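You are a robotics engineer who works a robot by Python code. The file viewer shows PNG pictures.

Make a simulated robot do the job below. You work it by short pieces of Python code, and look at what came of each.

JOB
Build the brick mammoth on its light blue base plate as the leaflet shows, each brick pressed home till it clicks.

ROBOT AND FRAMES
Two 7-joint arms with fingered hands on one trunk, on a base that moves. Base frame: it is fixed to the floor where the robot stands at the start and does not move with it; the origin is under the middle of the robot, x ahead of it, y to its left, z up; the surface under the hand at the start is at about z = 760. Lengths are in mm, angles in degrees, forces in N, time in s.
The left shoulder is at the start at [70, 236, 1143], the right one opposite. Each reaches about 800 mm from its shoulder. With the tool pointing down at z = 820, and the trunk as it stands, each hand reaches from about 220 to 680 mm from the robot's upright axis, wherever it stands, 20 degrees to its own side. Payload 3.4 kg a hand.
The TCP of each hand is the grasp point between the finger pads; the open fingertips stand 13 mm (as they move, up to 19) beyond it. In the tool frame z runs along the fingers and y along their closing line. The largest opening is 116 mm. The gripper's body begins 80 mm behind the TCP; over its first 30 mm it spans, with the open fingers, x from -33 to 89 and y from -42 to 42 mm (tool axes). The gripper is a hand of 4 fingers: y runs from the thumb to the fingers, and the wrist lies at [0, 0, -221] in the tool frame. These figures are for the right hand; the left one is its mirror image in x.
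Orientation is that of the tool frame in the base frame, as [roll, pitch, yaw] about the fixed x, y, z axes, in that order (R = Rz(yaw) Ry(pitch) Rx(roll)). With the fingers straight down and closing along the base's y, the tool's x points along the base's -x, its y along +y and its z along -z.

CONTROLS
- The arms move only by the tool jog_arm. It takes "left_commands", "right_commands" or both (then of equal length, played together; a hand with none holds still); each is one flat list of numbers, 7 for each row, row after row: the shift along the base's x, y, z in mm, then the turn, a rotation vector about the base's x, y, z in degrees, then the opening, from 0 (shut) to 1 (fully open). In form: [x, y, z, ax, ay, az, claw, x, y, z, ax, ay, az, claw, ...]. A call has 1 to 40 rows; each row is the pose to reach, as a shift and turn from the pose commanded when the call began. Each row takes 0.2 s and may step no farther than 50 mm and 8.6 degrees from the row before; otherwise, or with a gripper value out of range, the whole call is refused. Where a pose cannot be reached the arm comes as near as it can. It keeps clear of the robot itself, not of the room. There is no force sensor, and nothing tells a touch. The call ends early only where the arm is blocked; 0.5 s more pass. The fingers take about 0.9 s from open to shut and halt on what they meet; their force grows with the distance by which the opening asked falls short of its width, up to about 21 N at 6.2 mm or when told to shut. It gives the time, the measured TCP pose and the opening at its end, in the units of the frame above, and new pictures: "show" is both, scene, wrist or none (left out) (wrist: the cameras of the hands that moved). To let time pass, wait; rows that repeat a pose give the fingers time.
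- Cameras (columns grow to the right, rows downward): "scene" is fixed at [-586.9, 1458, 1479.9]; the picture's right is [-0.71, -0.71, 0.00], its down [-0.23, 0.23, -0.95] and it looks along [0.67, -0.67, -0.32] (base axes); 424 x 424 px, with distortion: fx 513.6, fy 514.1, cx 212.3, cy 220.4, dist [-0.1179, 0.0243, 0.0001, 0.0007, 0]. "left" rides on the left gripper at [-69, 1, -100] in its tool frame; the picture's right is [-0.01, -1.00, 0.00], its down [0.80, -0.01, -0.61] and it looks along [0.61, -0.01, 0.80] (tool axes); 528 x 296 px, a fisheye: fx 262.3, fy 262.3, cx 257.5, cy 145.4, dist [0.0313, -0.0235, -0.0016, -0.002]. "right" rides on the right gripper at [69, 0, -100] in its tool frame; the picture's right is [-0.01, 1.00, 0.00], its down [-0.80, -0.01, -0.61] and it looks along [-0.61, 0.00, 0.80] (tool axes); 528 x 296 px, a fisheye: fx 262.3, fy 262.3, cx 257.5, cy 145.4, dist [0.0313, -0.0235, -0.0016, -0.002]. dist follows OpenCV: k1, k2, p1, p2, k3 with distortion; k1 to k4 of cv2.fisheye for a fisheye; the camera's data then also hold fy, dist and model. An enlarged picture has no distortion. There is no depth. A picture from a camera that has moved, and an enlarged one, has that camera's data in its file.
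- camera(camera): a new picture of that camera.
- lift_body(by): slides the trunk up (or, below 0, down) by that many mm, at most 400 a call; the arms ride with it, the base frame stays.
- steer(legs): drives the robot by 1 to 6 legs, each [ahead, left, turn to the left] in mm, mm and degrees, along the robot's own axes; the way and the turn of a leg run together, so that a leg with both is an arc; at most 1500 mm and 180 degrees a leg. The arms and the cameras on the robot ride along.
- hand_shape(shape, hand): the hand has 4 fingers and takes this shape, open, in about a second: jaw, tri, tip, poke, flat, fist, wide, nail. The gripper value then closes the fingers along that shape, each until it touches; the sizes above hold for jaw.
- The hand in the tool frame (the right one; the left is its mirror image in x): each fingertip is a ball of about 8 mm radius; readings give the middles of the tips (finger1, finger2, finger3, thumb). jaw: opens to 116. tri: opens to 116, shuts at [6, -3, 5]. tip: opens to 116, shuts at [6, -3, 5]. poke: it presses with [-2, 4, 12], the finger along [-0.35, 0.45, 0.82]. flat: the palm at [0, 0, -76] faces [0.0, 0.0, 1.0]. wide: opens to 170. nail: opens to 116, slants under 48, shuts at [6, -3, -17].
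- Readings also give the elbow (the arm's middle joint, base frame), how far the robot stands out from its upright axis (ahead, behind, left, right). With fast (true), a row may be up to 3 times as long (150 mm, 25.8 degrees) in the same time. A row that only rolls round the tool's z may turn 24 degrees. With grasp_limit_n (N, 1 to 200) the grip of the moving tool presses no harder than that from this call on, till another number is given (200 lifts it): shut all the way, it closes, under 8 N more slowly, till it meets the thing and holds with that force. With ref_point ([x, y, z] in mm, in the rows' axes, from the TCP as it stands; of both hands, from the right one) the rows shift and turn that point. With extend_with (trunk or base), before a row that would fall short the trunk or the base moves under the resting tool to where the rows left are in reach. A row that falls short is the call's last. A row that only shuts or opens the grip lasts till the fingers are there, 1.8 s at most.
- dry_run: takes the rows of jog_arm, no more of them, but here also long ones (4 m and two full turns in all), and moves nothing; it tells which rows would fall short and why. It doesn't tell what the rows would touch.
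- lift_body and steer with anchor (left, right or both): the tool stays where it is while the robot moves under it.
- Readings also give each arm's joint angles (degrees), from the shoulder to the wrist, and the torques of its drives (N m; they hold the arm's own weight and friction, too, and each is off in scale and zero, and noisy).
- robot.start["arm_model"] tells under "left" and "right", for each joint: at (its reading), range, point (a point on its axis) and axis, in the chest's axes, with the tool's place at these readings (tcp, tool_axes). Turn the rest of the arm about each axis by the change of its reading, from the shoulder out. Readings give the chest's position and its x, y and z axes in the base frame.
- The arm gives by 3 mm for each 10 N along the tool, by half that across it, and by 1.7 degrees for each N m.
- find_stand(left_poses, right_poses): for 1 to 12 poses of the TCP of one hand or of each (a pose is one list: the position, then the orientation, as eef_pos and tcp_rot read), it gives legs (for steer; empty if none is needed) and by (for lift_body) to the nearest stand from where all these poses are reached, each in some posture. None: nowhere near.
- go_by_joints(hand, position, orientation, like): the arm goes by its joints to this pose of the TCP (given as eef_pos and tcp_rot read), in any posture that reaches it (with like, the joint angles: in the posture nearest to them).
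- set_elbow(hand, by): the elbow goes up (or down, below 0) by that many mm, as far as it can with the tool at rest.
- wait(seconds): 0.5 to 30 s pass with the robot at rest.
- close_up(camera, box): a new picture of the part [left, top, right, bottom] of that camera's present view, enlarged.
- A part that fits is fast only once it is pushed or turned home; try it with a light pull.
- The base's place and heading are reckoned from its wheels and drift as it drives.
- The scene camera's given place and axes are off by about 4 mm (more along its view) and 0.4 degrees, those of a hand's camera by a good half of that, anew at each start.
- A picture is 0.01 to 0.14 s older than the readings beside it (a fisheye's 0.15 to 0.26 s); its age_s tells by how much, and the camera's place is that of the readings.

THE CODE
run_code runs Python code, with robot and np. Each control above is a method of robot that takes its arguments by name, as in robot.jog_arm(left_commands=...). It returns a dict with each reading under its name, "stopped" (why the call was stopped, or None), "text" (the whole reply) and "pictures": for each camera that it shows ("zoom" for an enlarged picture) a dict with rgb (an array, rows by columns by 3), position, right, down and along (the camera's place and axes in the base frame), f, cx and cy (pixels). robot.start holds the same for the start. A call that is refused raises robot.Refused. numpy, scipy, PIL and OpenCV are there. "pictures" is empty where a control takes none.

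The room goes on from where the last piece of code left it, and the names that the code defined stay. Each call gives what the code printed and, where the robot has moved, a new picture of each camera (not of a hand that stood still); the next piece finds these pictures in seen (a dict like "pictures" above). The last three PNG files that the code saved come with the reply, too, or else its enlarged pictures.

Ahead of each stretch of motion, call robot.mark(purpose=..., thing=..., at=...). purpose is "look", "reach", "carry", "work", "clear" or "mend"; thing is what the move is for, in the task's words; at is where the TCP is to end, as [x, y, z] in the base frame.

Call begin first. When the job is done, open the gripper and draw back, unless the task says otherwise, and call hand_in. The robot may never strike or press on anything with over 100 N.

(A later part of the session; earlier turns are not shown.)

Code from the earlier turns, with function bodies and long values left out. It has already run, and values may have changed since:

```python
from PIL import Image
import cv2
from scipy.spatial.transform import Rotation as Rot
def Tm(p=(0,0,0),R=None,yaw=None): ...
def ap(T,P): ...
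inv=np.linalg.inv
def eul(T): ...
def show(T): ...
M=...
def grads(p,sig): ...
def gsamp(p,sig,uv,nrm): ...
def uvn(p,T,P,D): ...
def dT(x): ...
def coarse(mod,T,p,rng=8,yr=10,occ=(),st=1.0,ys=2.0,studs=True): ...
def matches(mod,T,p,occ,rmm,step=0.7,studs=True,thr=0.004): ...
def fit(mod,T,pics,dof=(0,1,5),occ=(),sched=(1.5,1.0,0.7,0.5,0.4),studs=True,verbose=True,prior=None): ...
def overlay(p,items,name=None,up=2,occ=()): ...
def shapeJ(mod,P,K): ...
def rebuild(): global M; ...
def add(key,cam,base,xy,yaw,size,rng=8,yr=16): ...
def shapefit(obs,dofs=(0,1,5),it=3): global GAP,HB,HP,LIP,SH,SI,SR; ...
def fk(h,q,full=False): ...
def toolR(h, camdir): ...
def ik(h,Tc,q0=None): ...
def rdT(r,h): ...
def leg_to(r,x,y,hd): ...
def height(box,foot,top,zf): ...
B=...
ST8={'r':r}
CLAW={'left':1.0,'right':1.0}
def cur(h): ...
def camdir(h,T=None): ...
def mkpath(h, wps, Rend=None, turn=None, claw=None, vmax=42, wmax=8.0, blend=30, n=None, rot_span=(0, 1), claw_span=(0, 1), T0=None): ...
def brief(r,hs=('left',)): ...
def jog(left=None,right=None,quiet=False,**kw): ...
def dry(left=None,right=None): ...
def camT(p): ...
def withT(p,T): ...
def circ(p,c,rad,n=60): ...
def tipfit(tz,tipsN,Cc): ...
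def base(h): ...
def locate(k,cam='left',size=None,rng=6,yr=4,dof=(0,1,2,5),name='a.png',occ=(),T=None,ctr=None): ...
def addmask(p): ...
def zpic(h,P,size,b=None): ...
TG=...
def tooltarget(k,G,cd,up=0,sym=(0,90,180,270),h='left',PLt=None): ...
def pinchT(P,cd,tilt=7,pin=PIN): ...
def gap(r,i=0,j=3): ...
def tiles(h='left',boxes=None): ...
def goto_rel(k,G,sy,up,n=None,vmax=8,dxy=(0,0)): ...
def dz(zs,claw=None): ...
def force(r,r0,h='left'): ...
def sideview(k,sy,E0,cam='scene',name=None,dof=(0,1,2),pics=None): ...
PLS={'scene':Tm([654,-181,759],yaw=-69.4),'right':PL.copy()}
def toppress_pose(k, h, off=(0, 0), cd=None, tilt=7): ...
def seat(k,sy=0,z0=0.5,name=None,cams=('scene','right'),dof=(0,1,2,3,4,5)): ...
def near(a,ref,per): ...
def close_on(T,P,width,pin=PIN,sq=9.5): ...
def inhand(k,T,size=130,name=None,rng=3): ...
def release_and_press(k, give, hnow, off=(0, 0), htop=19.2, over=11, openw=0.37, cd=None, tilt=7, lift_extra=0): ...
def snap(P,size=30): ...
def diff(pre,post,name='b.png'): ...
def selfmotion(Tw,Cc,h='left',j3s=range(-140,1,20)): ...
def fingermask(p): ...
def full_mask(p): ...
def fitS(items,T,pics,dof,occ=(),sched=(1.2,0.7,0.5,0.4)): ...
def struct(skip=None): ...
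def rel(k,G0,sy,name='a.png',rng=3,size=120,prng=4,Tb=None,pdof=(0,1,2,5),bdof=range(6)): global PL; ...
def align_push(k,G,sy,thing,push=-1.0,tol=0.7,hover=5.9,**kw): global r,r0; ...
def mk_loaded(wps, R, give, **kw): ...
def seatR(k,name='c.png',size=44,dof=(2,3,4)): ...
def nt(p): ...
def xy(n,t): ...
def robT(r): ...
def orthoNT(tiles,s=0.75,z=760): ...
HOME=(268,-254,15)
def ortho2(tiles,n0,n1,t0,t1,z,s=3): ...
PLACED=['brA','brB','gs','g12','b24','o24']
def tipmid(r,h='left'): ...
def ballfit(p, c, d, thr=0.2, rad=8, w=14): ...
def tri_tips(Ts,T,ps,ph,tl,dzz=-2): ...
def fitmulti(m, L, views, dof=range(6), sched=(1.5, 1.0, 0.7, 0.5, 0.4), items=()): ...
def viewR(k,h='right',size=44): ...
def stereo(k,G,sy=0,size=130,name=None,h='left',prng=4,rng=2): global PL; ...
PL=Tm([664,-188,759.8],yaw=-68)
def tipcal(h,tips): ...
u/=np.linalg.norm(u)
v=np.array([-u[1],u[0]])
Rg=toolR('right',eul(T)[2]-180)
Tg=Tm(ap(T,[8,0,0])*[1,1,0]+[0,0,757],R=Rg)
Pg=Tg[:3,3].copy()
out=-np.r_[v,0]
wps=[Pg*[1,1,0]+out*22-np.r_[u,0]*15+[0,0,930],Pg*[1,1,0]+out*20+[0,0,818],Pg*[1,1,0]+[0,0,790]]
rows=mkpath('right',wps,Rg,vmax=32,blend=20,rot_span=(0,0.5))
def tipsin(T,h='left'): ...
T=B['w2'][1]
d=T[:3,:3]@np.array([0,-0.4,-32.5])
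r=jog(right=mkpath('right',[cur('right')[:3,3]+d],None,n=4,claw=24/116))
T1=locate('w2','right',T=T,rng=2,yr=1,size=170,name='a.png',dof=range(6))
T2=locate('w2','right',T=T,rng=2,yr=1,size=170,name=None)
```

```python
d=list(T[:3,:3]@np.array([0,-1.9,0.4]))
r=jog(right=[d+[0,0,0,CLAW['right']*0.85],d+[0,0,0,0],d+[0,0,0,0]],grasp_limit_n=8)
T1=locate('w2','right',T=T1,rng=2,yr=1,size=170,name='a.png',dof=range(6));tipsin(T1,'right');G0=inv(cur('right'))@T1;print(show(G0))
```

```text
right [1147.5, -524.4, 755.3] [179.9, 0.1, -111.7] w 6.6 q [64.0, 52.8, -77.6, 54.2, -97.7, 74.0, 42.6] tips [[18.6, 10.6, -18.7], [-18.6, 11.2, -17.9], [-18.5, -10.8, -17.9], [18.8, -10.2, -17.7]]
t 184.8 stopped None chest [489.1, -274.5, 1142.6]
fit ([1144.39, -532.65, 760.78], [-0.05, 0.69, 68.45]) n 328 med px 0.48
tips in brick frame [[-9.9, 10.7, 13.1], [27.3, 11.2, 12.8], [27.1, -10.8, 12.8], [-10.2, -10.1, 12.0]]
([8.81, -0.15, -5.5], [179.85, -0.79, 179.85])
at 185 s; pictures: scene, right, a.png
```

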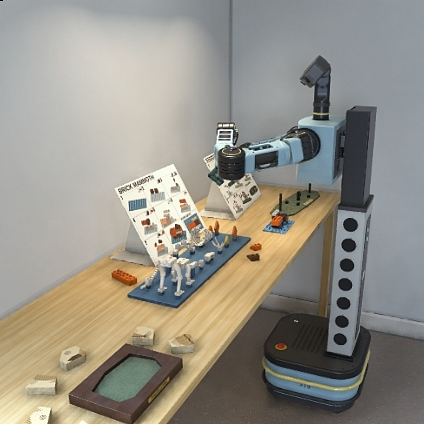

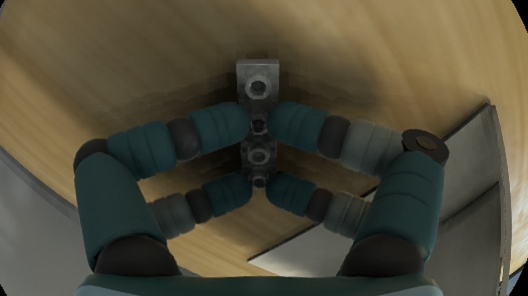

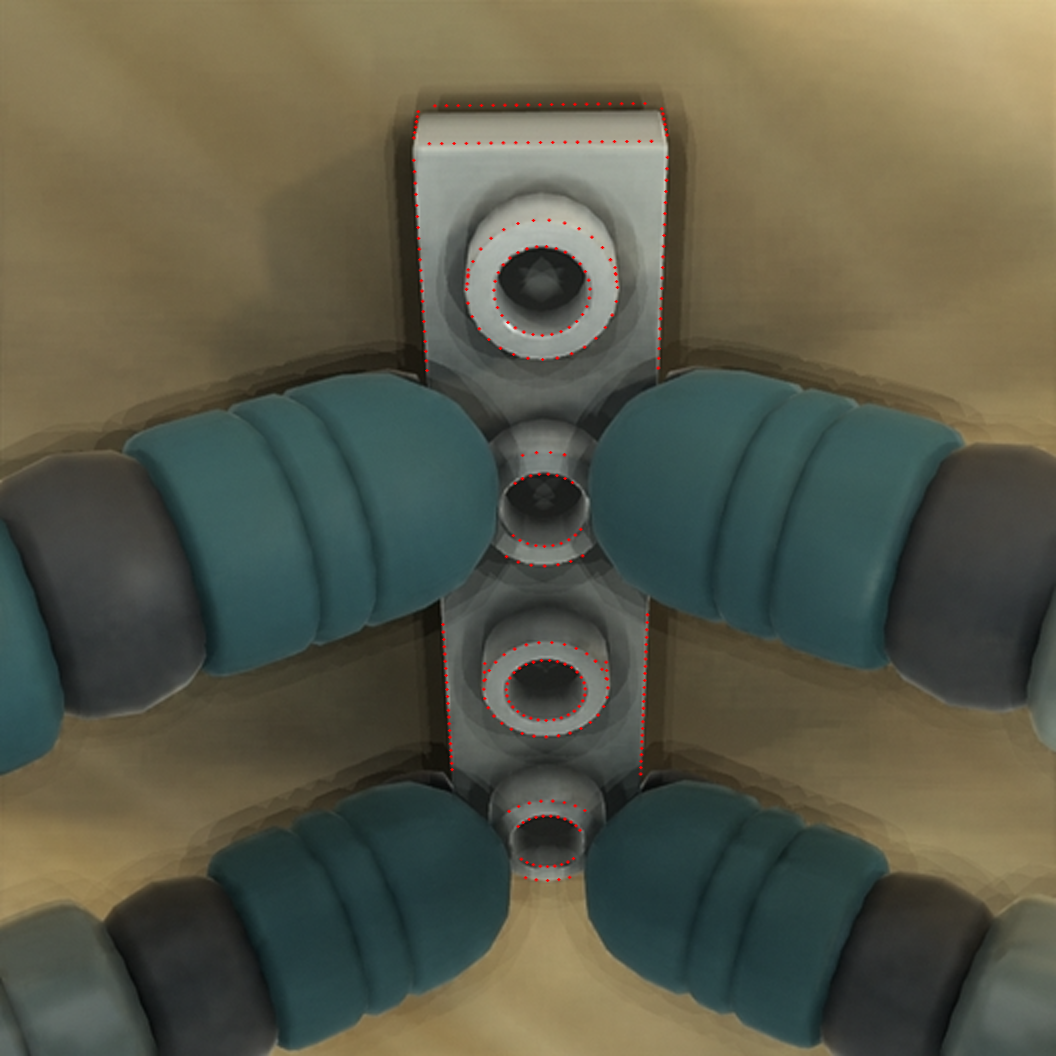

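```python
robot.mark(purpose='carry',thing='second white 1x4 plate',at=list(ap(PL,[24,-24,55])))
o=out
rows=[[0,0,5,0,0,0,0],[0,0,13,0,0,0,0],list(o*3+[0,0,21])+[0,0,0,0],list(o*9+[0,0,30])+[0,0,0,0]]
r=jog(right=rows)
T1=locate('w2','right',T=cur('right')@G0,rng=2,yr=1,size=170,name='a.png',dof=range(6));tipsin(T1,'right');G=inv(cur('right'))@T1;print(show(G))
```

```text
right [1151.0, -533.4, 785.5] [179.9, 0.1, -111.7] w 6.6 q [66.7, 55.3, -76.7, 56.4, -97.6, 77.6, 42.4] tips [[18.6, 10.6, -18.7], [-18.6, 11.2, -17.9], [-18.5, -10.8, -17.9], [18.8, -10.2, -17.7]]
t 186.1 stopped None chest [489.2, -274.7, 1142.6]
fit ([1148.18, -540.88, 789.96], [-0.63, 0.08, 68.46]) n 334 med px 0.51
tips in brick frame [[-10.6, 10.6, 14.3], [26.6, 11.1, 13.6], [26.4, -10.9, 13.4], [-10.9, -10.2, 13.1]]
([7.98, -0.14, -4.48], [179.27, -0.18, 179.84])
at 186 s; pictures: scene, right, a.png
```

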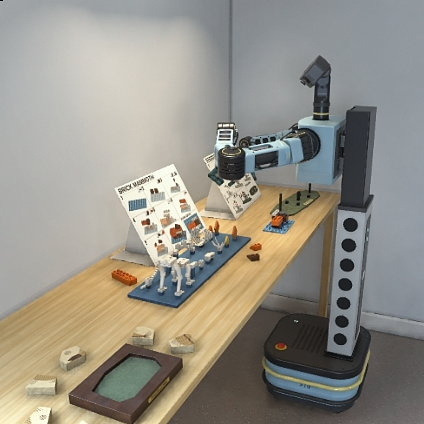

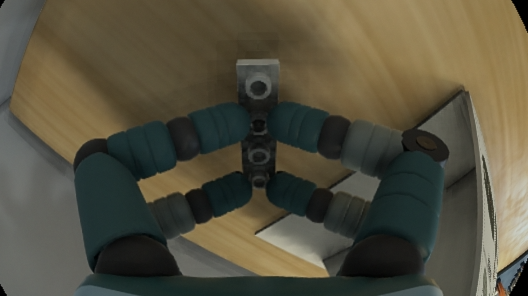

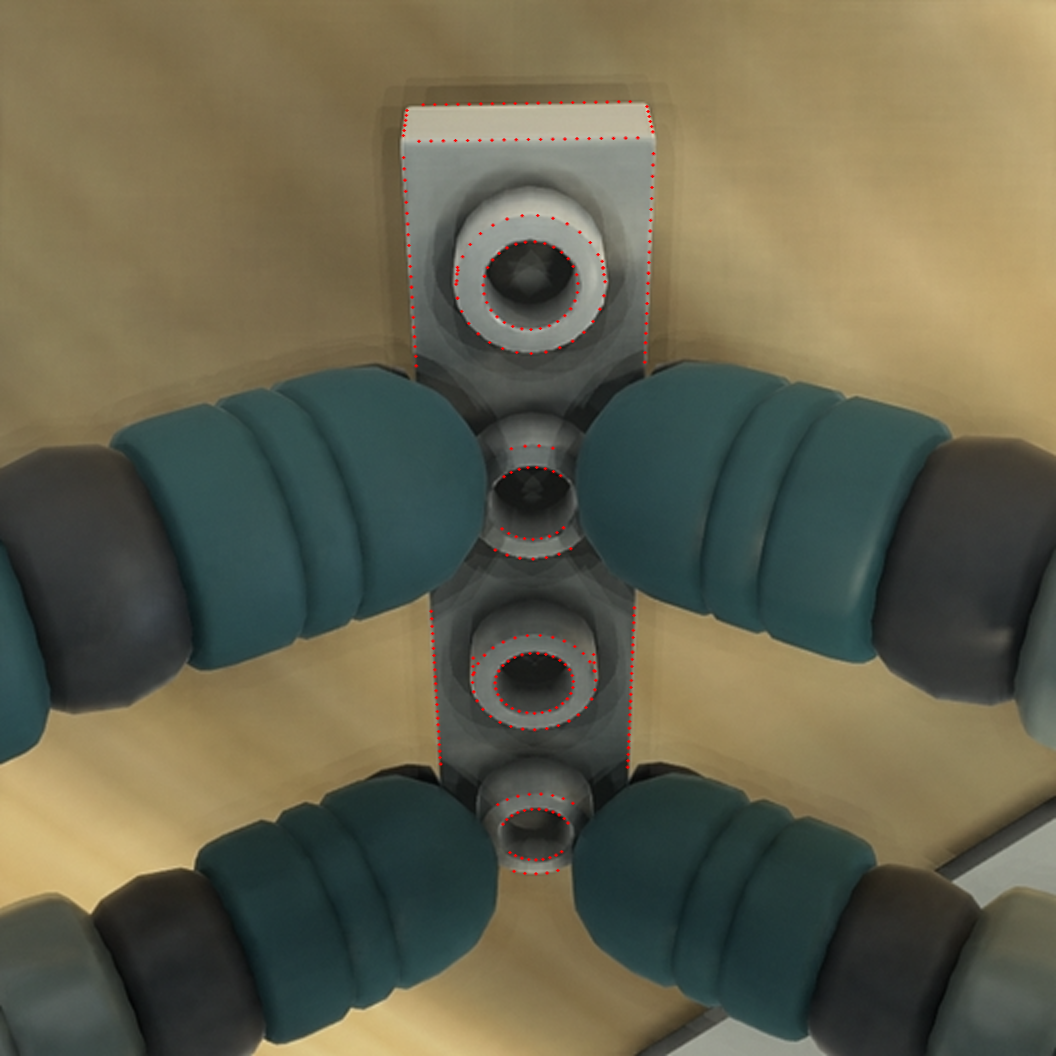

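```python
p0=cur('right')[:3,3];P1=np.r_[xy(840,-905)[:2],915]
rows=mkpath('right',[p0+out*12+[0,0,30],P1],None,vmax=38);dry(right=rows)
r=jog(right=rows);print(r['stands out'])
r=robot.steer(legs=[leg_to(r,*HOME)]);ST8['r']=r;print(r['stopped'],r['robot x, y, heading'],r['right_eef_pos'],r['left_eef_pos'])
T1=locate('w2','right',T=cur('right')@G,rng=1,yr=1,size=170,name=None,dof=range(6));G=inv(cur('right'))@T1;print(show(G))
b=base('left');it_=struct('w2');p=zpic('left',ap(PL,[0,0,15]),110,b)
P_=coarse(M['plate'],Tm(PL[:3,3],yaw=eul(PL)[2]),p,12,2,[(m2,PL@L) for m2,L in it_[1:]],ys=1.0)
P_,n,e=fitS(it_,P_,[p],(0,1,2,5),sched=(1.5,1.0,0.7,0.5));print(show(P_),n,e);overlay(p,[(m2,P_@L) for m2,L in it_],'a.png')
```

```text
every row is in reach
right fingertips at the last pose, as now bent (base frame): [[1088.0, -565.0, 934.0], [1102.0, -530.0, 934.0], [1123.0, -538.0, 934.0], [1109.0, -573.0, 934.0]]
right [1105.7, -551.0, 914.5] [-179.9, 0.0, -111.8] w 6.6 q [75.1, 71.8, -71.7, 81.1, -95.3, 93.2, 50.3] tips [[18.6, 10.6, -18.7], [-18.6, 11.2, -17.9], [-18.5, -10.8, -17.9], [18.8, -10.2, -17.7]]
t 187.5 stopped None chest [489.0, -274.8, 1142.6]
[556.0, 263.0, 518.0, 550.0]
None [264.4, -249.2, 15.0] [858.5, -581.8, 915.4] [581.6, 22.8, 953.0]
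fit ([855.23, -588.84, 919.64], [-1.61, 0.01, 63.22]) n 350 med px 0.4
([7.76, -0.27, -4.23], [178.19, 0.09, 179.77])
([663.23, -185.73, 759.75], [0.0, 0.0, -68.06]) 5175 0.4042675875651678
at 190 s; pictures: scene, right, left, a.png
```

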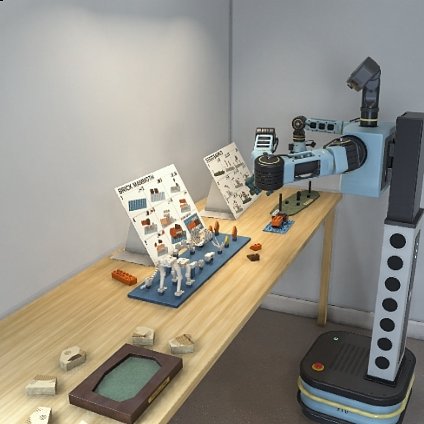

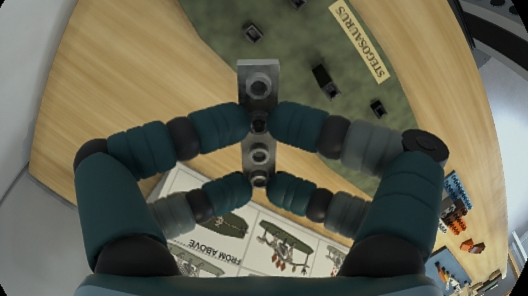

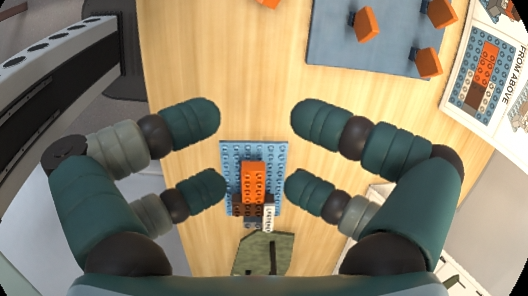

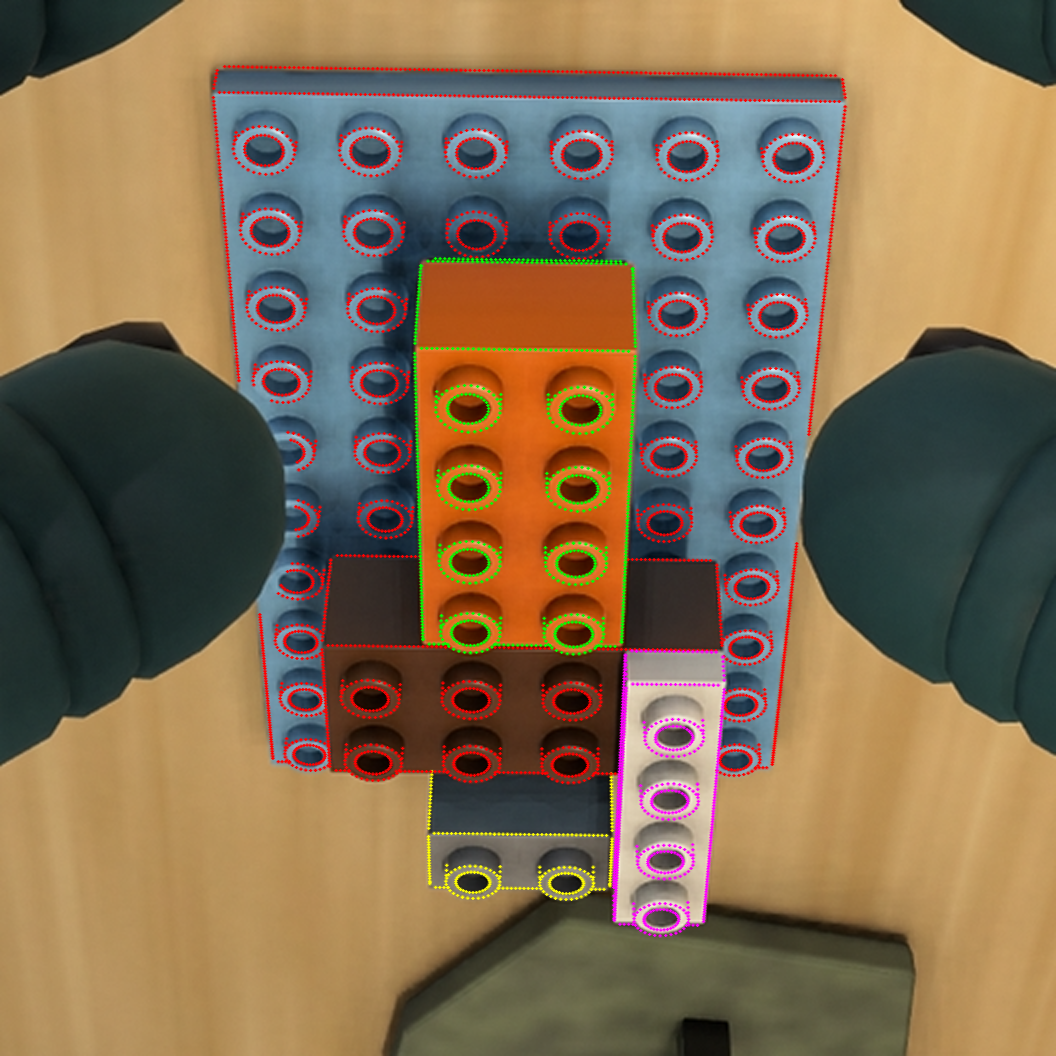

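```python
PL=P_;PLS['left']=P_;HAND=['right']
def fingermask(p):
    hd=HAND[0];h,w=p['rgb'].shape[:2];m=np.zeros((h,w),np.uint8);Tt=cur(hd);nail=ST8['r'][hd+'_shape']=='nail'
    for t in np.array(ST8['r'][hd+'_fingertips']):
        s=np.sign(t[1]) if abs(t[1])>2 else 1;x=19*np.sign(t[0])
        a=np.array([x,t[1],t[2]]);b=np.array([x,s*(45+0.45*(abs(t[1])-21)),-36]);c=np.array([x,s*30,-78])
        if nail:b=np.array([x,s*(abs(t[1])+45),-43])
        pts=[(a+(b-a)*f,8.5+(2.5 if nail else 4)*f) for f in np.linspace(0,1,12)]+[(b+(c-b)*f,13) for f in np.linspace(0,1,10)]
        for q,rad in pts[(0 if nail else 2):]:
            W=ap(Tt,q)
            if (W-p['position'])@p['along']<rad+5:continue
            cv2.fillConvexPoly(m,np.clip(circ(p,W,rad,16),-5000,5000).astype(np.int32),1)
    return m>0
def goto_relh(h,k,G,sy,up,n=None,vmax=8,dxy=(0,0)):
    Tt=PL@Tm([dxy[0],dxy[1],up])@TG[k]@Tm(yaw=sy)@inv(G)
    return mkpath(h,[Tt[:3,3]],Tt[:3,:3],n=n,vmax=vmax)
G=Tm(G[:3,3],R=Rot.from_euler('xyz',[179.3,0,179.8],degrees=True).as_matrix())
Tt,sy=tooltarget('w2',G,-68,up=12,sym=(0,180),h='right');p1=Tt[:3,3];print(show(Tt),sy)
robot.mark(purpose='carry',thing='second white 1x4 plate',at=list(p1))
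rows=mkpath('right',[ap(PL,[70,-30,140]),p1+[0,0,20],p1],Tt[:3,:3],vmax=42,rot_span=(0,0.8));dry(right=rows)
r=jog(right=rows)
G,E=stereo('w2',G,sy,size=150,name='a.png',h='right',prng=6)
```

```text
([649.76, -217.29, 812.32], [179.3, -0.0, -68.26]) 180
every row is in reach
right fingertips at the last pose, as now bent (base frame): [[647.0, -238.0, 830.0], [633.0, -203.0, 830.0], [653.0, -195.0, 830.0], [667.0, -230.0, 830.0]]
right [649.7, -215.5, 812.6] [179.4, 0.0, -68.3] w 6.6 q [66.7, 32.4, -85.9, 112.6, -111.0, 89.8, 72.6] tips [[18.7, 9.6, -17.8], [-19.1, 10.1, -18.3], [-19.1, -11.1, -16.4], [18.8, -10.2, -17.7]]
t 193.9 stopped None chest [270.0, -249.1, 1141.5]
own cam ([665.85, -186.52, 760.51], [-0.13, 0.08, -68.09]) 2273 0.46
mono ([-3.27, -1.62, 11.81], [-2.75, -0.91, -0.18])
other cam ([662.17, -186.91, 760.03], [-0.24, -0.24, -68.18]) 5083 0.38
G ([7.75, -0.45, -4.31], [-178.46, -0.58, 179.93])
stereo: brick vs target ([-3.47, -1.46, 11.57], [-2.01, -0.66, -0.14]) 598 0.41
at 194 s; pictures: scene, right, a.png
```

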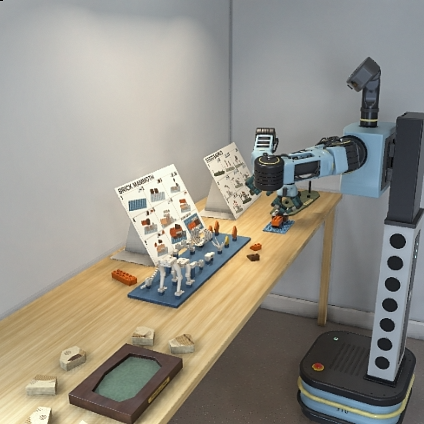

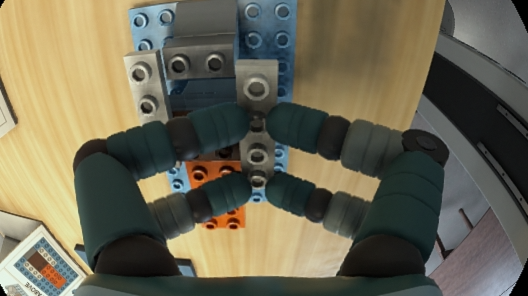

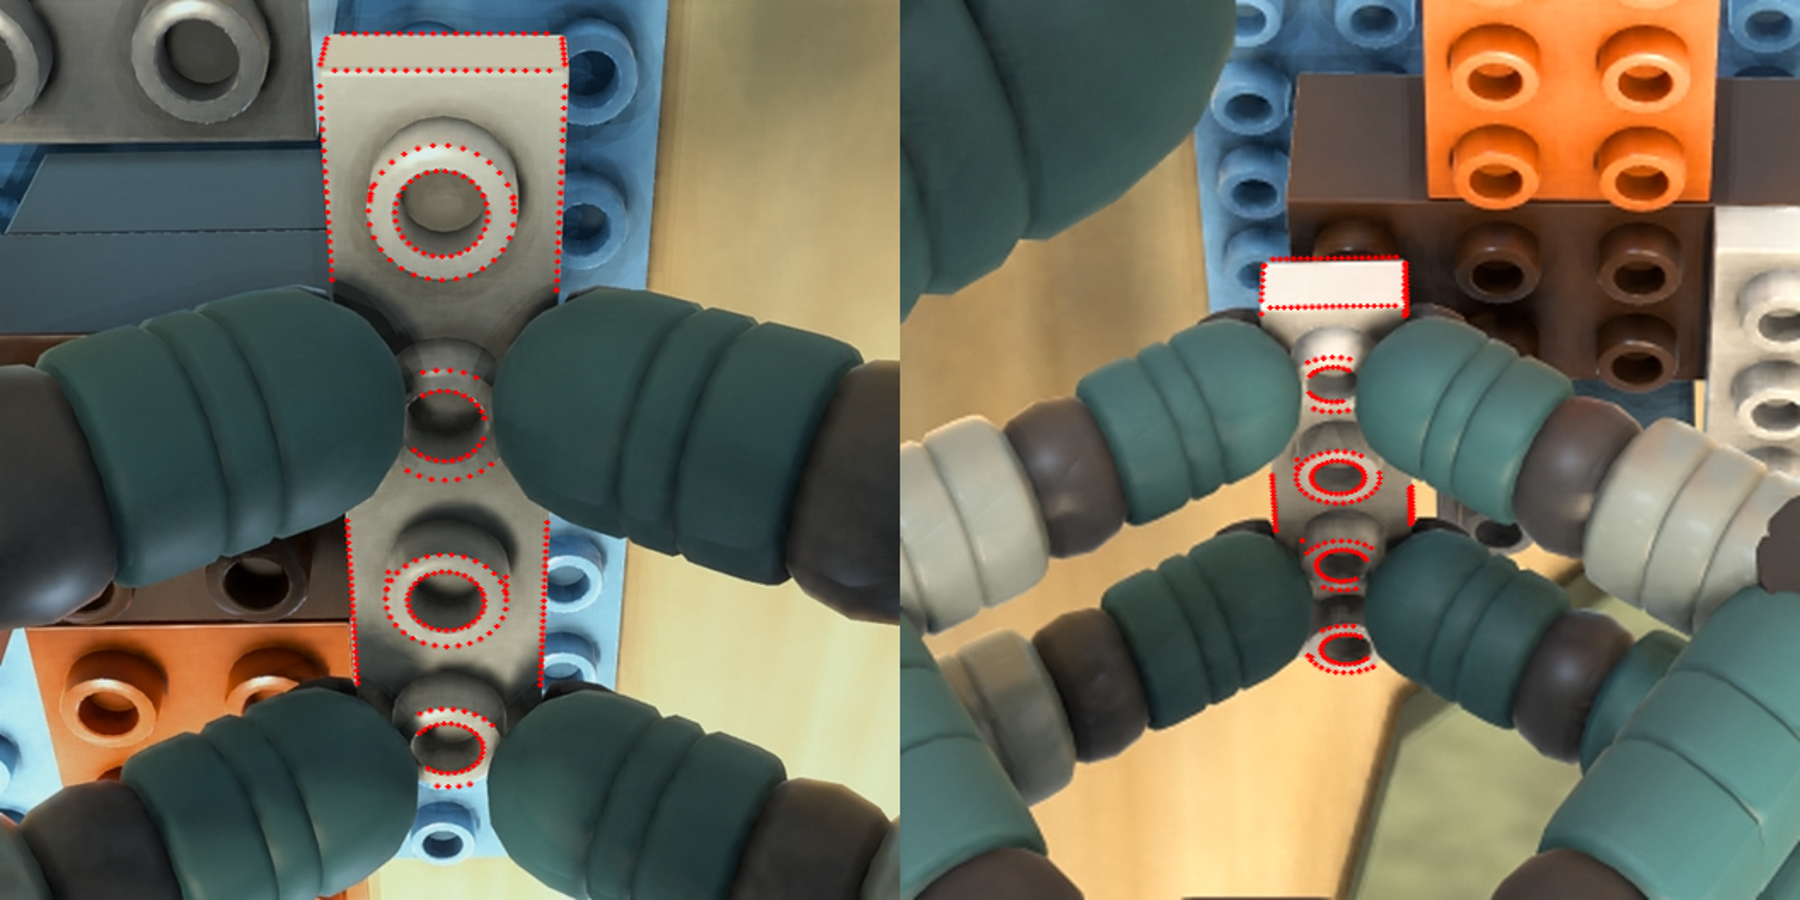

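```python
def stepE(h,E,zto,rot=(0,1,1),n=2,claw=None,extra=(0,0)):
    # shift the hand so that the measured error E vanishes and the brick stands zto high; turns about the brick
    e=np.array(eul(E))*np.array(rot);Rw=PL[:3,:3]@Rot.from_euler('xyz',-e,degrees=True).as_matrix()@PL[:3,:3].T
    Tt=cur(h);cb=(Tt@G)[:3,3];d=PL[:3,:3]@np.array([-E[0,3]+extra[0],-E[1,3]+extra[1],zto-E[2,3]])+(Rw-np.eye(3))@(Tt[:3,3]-cb)
    rv=np.degrees(Rot.from_matrix(Rw).as_rotvec());c=CLAW[h] if claw is None else claw
    fs={1:[1],2:[0.6,1],3:[0.4,0.8,1]}[n]
    return [list(d*f)+list(rv*f)+[c] for f in fs]
r=jog(right=stepE('right',E,5.2,rot=(0.5,0.7,1)));r0=r
G,E=stereo('w2',G,sy,size=150,name='a.png',h='right')
```

```text
right [651.5, -220.4, 806.4] [-179.6, 0.4, -68.2] w 6.6 q [66.1, 33.8, -86.3, 113.3, -112.4, 88.4, 72.2] tips [[18.7, 9.6, -17.8], [-19.1, 10.1, -18.3], [-19.1, -11.1, -16.4], [18.8, -10.2, -17.7]]
t 194.8 stopped None chest [270.0, -249.1, 1141.5]
own cam ([664.35, -187.48, 760.44], [0.1, 0.16, -67.97]) 2191 0.58
mono ([1.8, 0.12, 6.05], [-1.26, -0.76, -0.22])
other cam ([662.13, -187.07, 759.76], [-0.27, -0.24, -68.18]) 5029 0.38
G ([7.83, -0.45, -4.37], [-178.84, -0.55, 179.96])
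stereo: brick vs target ([1.42, 0.22, 5.61], [-0.86, -0.32, -0.19]) 598 0.47
at 195 s; pictures: scene, right, a.png
```

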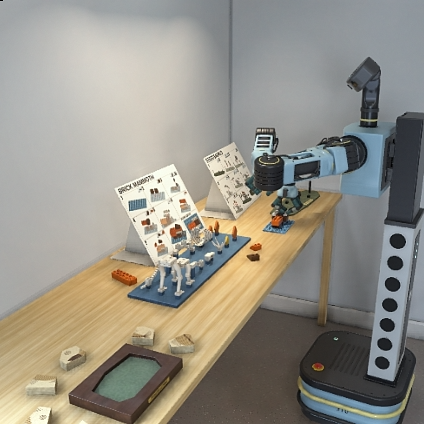

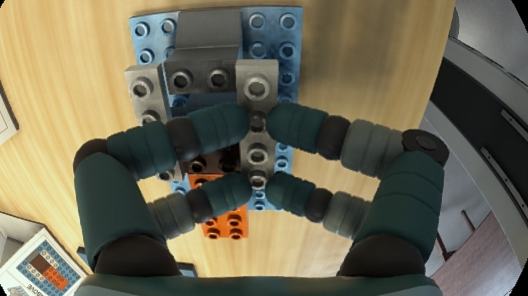

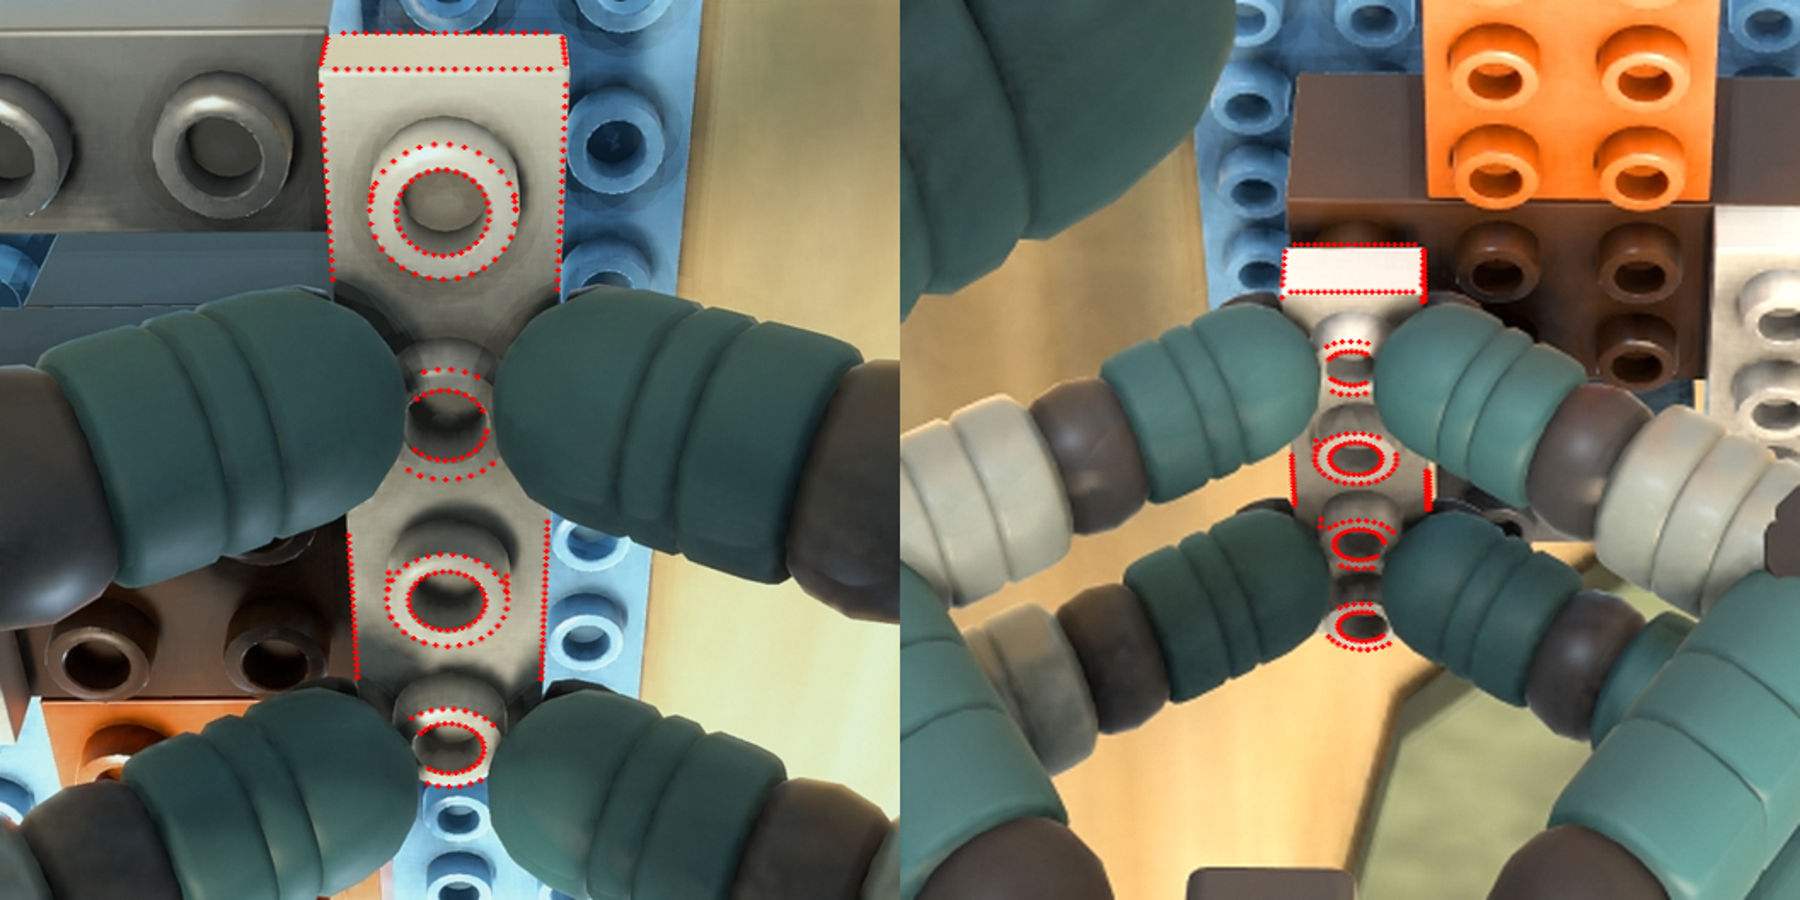

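```python
d=PL[:3,:3]@np.array([-E[0,3],-E[1,3],0])
r=jog(right=[list(d+[0,0,-0.8])+[0,0,0,0],list(d+[0,0,-3.0])+[0,0,0,0]]);print(force(r,r0,'right'))
G,E=stereo('w2',G,sy,size=150,name='a.png',h='right')
```

```text
right [651.9, -217.6, 805.2] [-179.6, 0.4, -68.2] w 6.6 q [65.9, 33.3, -86.4, 112.9, -112.8, 88.2, 72.3] tips [[18.7, 9.6, -17.8], [-19.1, 10.1, -18.3], [-19.1, -11.1, -16.4], [18.8, -10.2, -17.7]]
t 195.4 stopped None chest [269.9, -249.1, 1141.6]
(array([ 0.6, -1.5,  2.5]), 2.2)
own cam ([664.47, -185.52, 759.88], [-0.12, 0.05, -67.98]) 2195 0.59
mono ([1.34, 0.49, 5.39], [-1.11, -0.76, -0.21])
other cam ([662.07, -187.2, 759.77], [-0.26, -0.24, -68.18]) 4970 0.38
G ([7.67, -0.53, -4.15], [-179.2, -0.43, 179.98])
stereo: brick vs target ([0.69, 0.69, 4.61], [-0.29, -0.09, -0.2]) 602 0.44
at 195 s; pictures: scene, a.png
```

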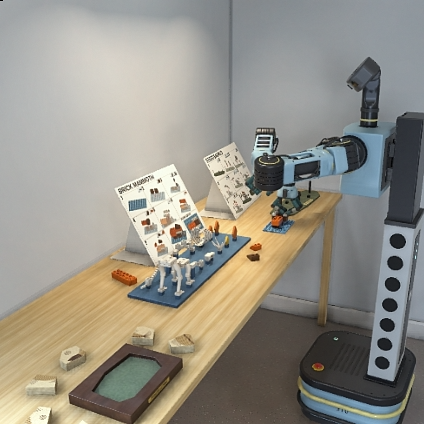

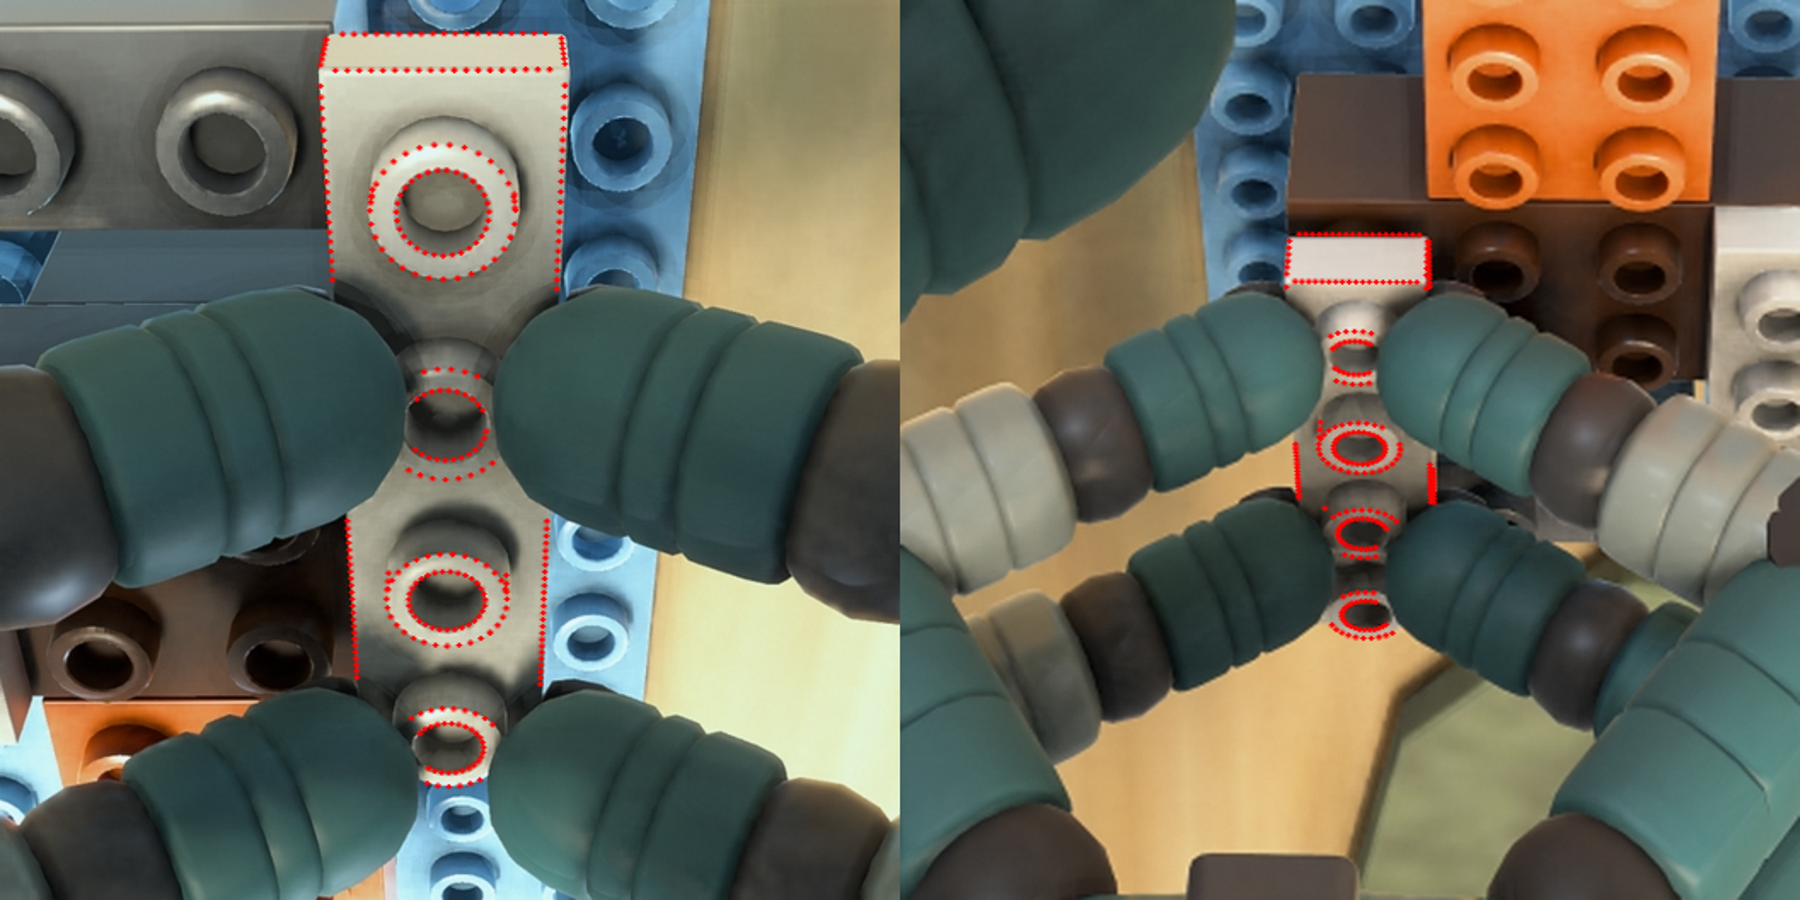

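```python
d=PL[:3,:3]@np.array([-0.7,-1.0,0])
r=jog(right=[list(d)+[0,0,0,0]]);print(force(r,r0,'right'))
G,E=stereo('w2',G,sy,size=150,name='a.png',h='right')
```

```text
right [651.8, -217.6, 805.1] [-179.6, 0.4, -68.2] w 6.6 q [65.9, 33.4, -86.4, 112.9, -112.7, 88.2, 72.3] tips [[18.7, 9.6, -17.8], [-19.1, 10.1, -18.3], [-19.1, -11.1, -16.4], [18.8, -10.2, -17.7]]
t 195.7 stopped None chest [270.0, -249.1, 1141.6]
(array([0.9, 0.1, 1.9]), 2.5)
own cam ([665.15, -186.09, 761.09], [-0.15, 0.01, -67.99]) 2172 0.56
mono ([0.49, 0.01, 3.97], [-0.89, -0.64, -0.18])
other cam ([662.48, -187.15, 759.56], [-0.27, -0.23, -68.19]) 4850 0.38
G ([7.8, -0.46, -4.34], [-178.85, -0.55, 179.94])
stereo: brick vs target ([0.04, 0.09, 3.45], [-0.6, -0.16, -0.15]) 599 0.44
at 196 s; pictures: scene, a.png
```

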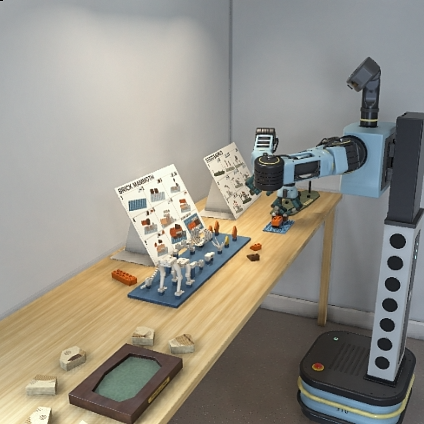

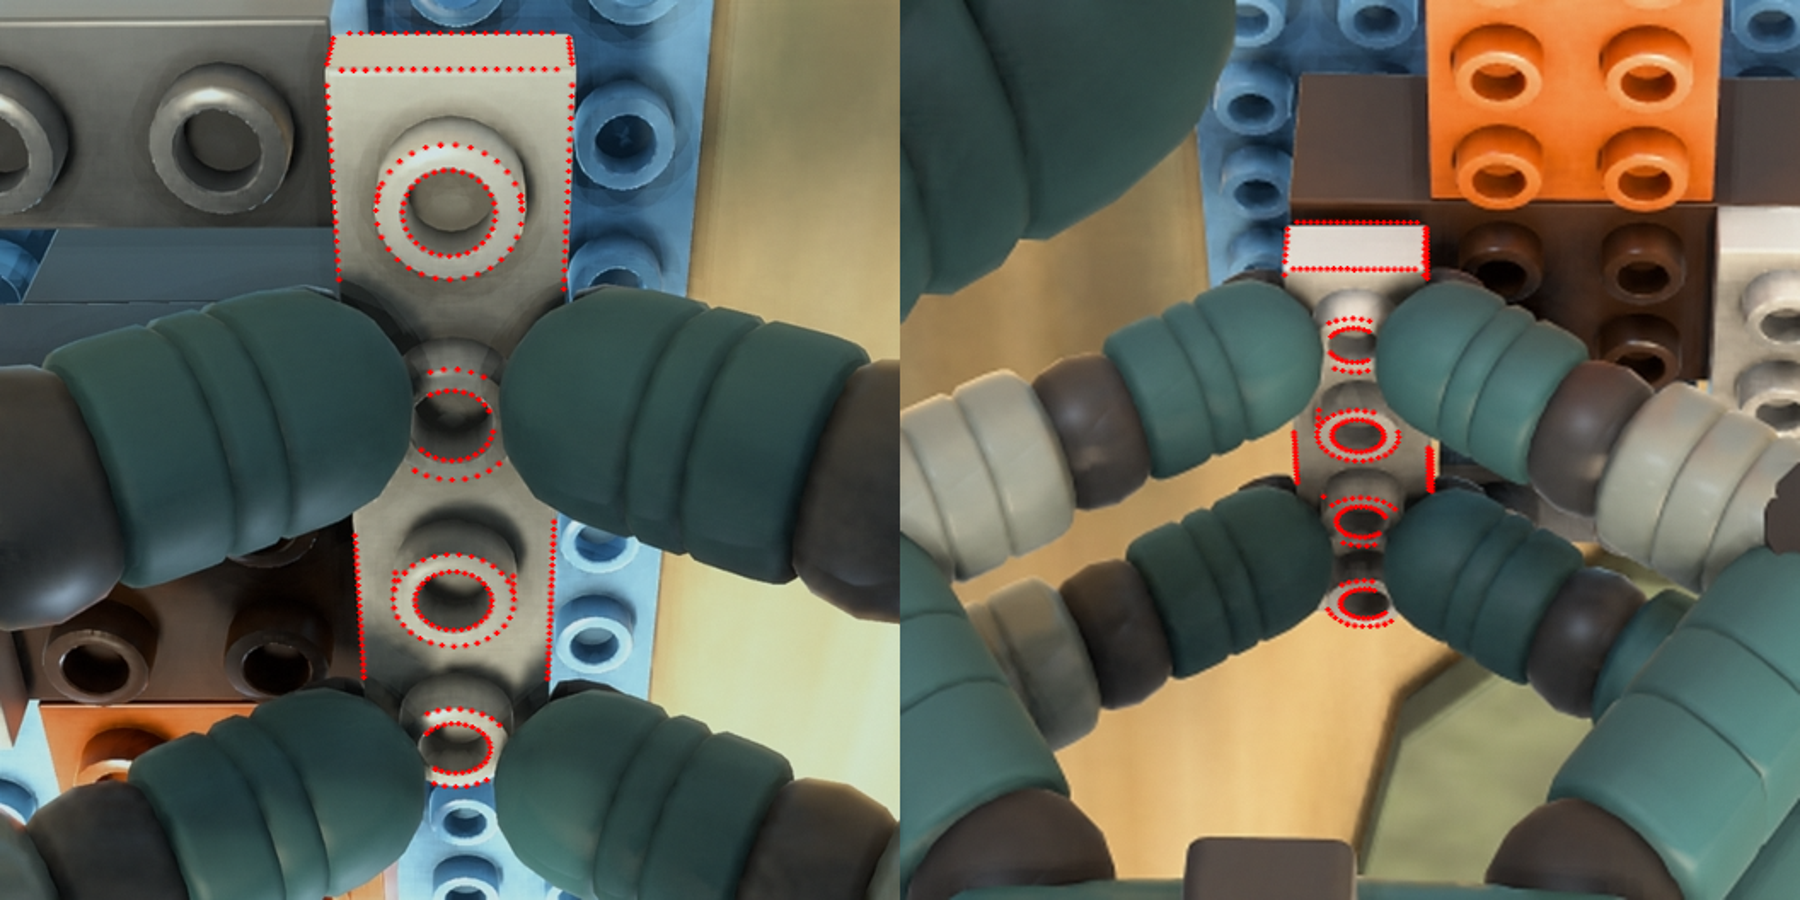

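```python
robot.mark(purpose='work',thing='second white 1x4 plate',at=list(cur('right')[:3,3]-[0,0,3.4]))
r=jog(right=dz([-3,-6,-9],0));print('F',force(r,r0,'right'))
G,E=stereo('w2',G,sy,size=150,name='a.png',h='right')
```

```text
right [651.3, -218.0, 800.4] [-179.3, 0.5, -68.2] w 7.4 q [65.4, 33.4, -86.8, 112.7, -113.5, 87.6, 72.1] tips [[18.7, 9.6, -17.8], [-19.1, 10.1, -18.3], [-18.7, -11.3, -17.8], [18.8, -10.2, -17.7]]
t 196.6 stopped None chest [266.4, -248.7, 1143.6]
F (array([ 0.6, -2.6, 16.9]), 15.9)
own cam ([664.89, -186.32, 760.11], [0.1, 0.07, -68.04]) 2178 0.52
mono ([0.51, -0.09, 0.58], [-0.07, -0.41, -0.17])
other cam ([661.4, -186.95, 761.84], [-0.24, -0.2, -68.22]) 4789 0.36
G ([7.69, -0.29, -4.46], [-178.99, -0.24, 180.0])
stereo: brick vs target ([-0.02, -0.17, -0.03], [-0.4, 0.19, -0.16]) 572 0.37
at 197 s; pictures: scene, right, a.png
```

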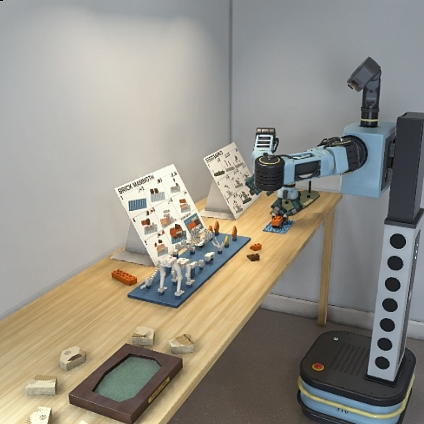

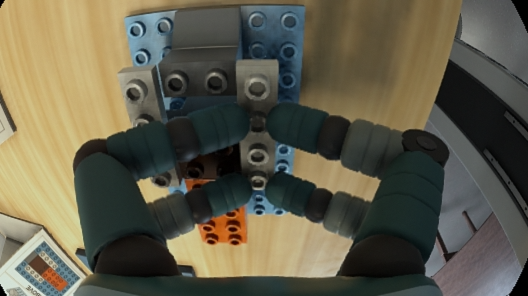

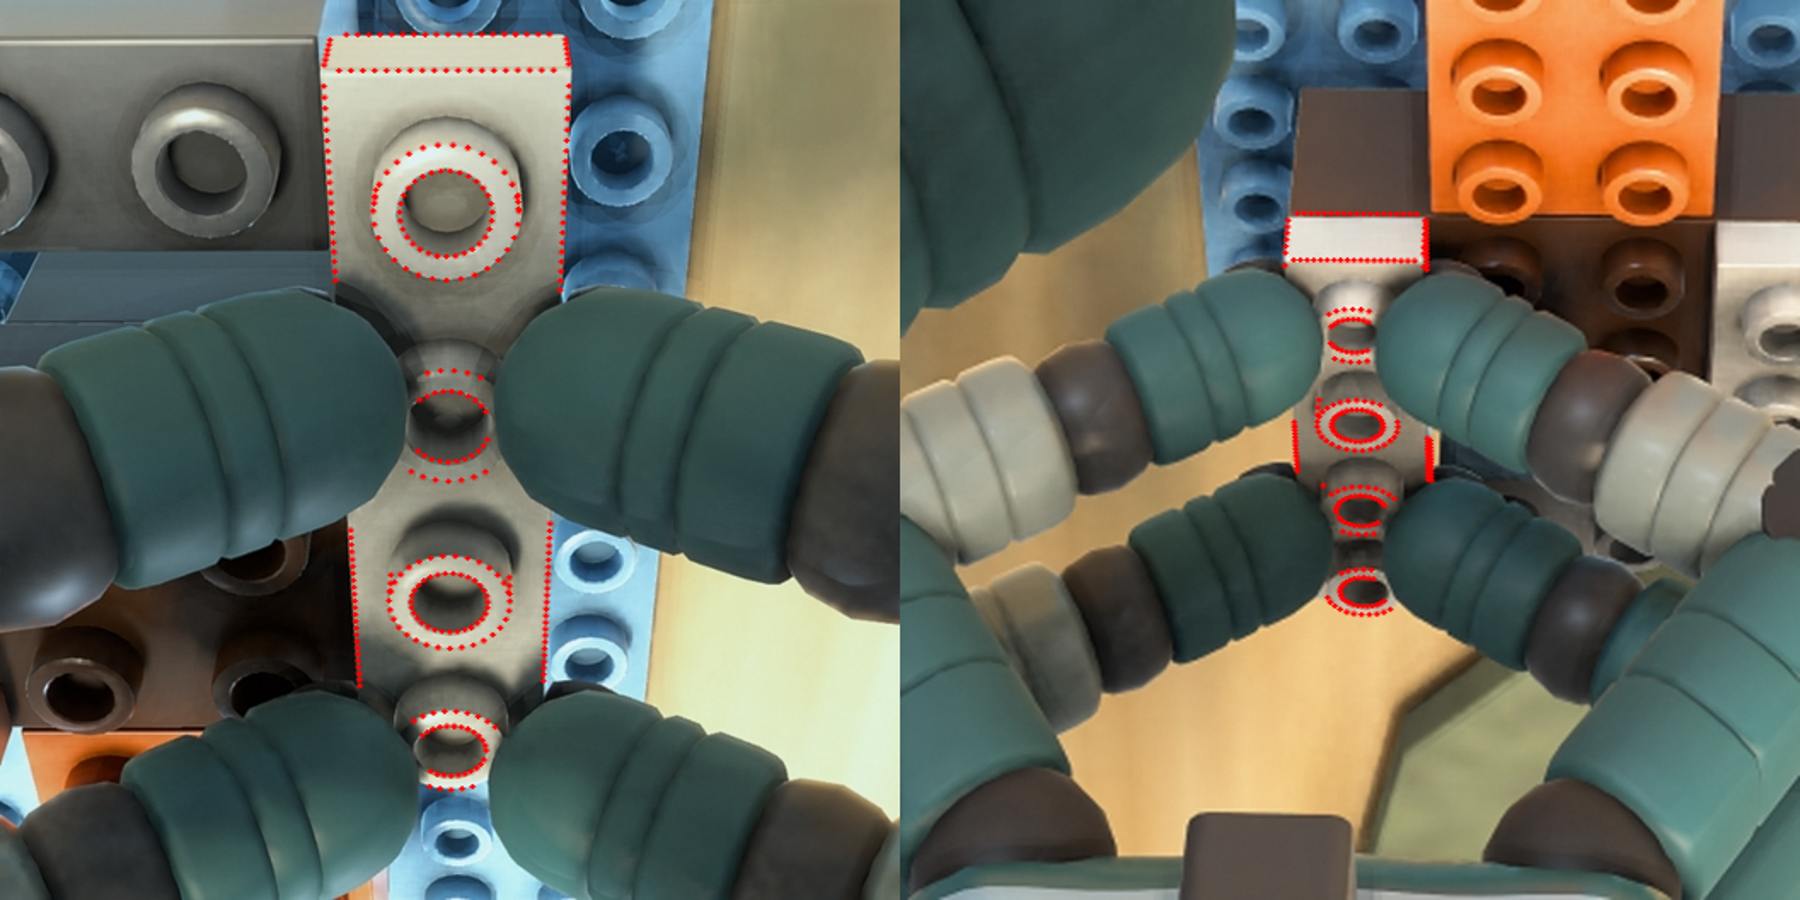

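```python
Pp=np.array([690,-490,985.]);robot.mark(purpose='clear',thing='second white 1x4 plate',at=list(Pp))
give=6.5;T0=cur('right')
rows=[[0,0,4,0,0,0,0.0],[0,0,give,0,0,0,0.2],[0,0,give+1,0,0,0,0.22]]
Ts_=T0.copy();Ts_[2,3]+=1;CLAW['right']=0.22
r2=mkpath('right',[T0[:3,3]+[0,0,110],Pp],toolR('right',-68),T0=Ts_,vmax=44,claw=1.0,claw_span=(0.4,1),blend=45);r2[:,2]+=give+1
rows=np.vstack([rows,r2]);dry(right=rows)
r=jog(right=rows,grasp_limit_n=200);PLACED.append('w2');HAND[0]='left'
for k in('w1','w2'):
    q,PR=viewR(k,'left');q2,PR2=viewR(k,'right')
    Lw=fitmulti(M['p14'],TG[k],[(q,PR),(q2,PR2)],items=struct(k)[1:]);print(k,show(inv(TG[k])@Lw[0]),Lw[1:])
Image.fromarray(np.hstack([q['rgb'],q2['rgb']])).resize((1800,900),Image.BICUBIC).save('a.png')
```

```text
every row is in reach
right fingertips at the last pose, as now bent (base frame): [[687.0, -511.0, 1003.0], [673.0, -476.0, 1003.0], [692.0, -468.0, 1003.0], [707.0, -503.0, 1003.0]]
right [690.5, -490.3, 986.7] [179.9, 0.1, -68.1] w 115.0 q [74.7, 89.8, -61.9, 128.7, -81.9, 100.0, 32.6] tips [[19.2, 66.5, 3.8], [-19.1, 65.9, 4.5], [-18.7, -65.5, 4.0], [18.7, -65.8, 4.9]]
t 199.9 stopped None chest [268.5, -250.2, 1144.6]
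other cam ([661.58, -187.27, 759.97], [-0.2, -0.11, -68.27]) 5960 0.41
other cam ([663.95, -184.24, 757.47], [0.34, -0.0, -68.15]) 6942 0.46
w1 ([0.0, -0.01, 0.3], [0.98, -0.01, 0.06]) (1148, 0.3037775697530204)
other cam ([661.67, -187.61, 759.66], [-0.27, -0.13, -68.27]) 6026 0.41
other cam ([663.75, -183.86, 757.19], [0.19, 0.05, -68.13]) 8246 0.42
w2 ([-0.06, -0.23, 0.07], [0.19, 0.03, -0.16]) (1106, 0.3545732329456708)
at 200 s; pictures: scene, right, a.png
```

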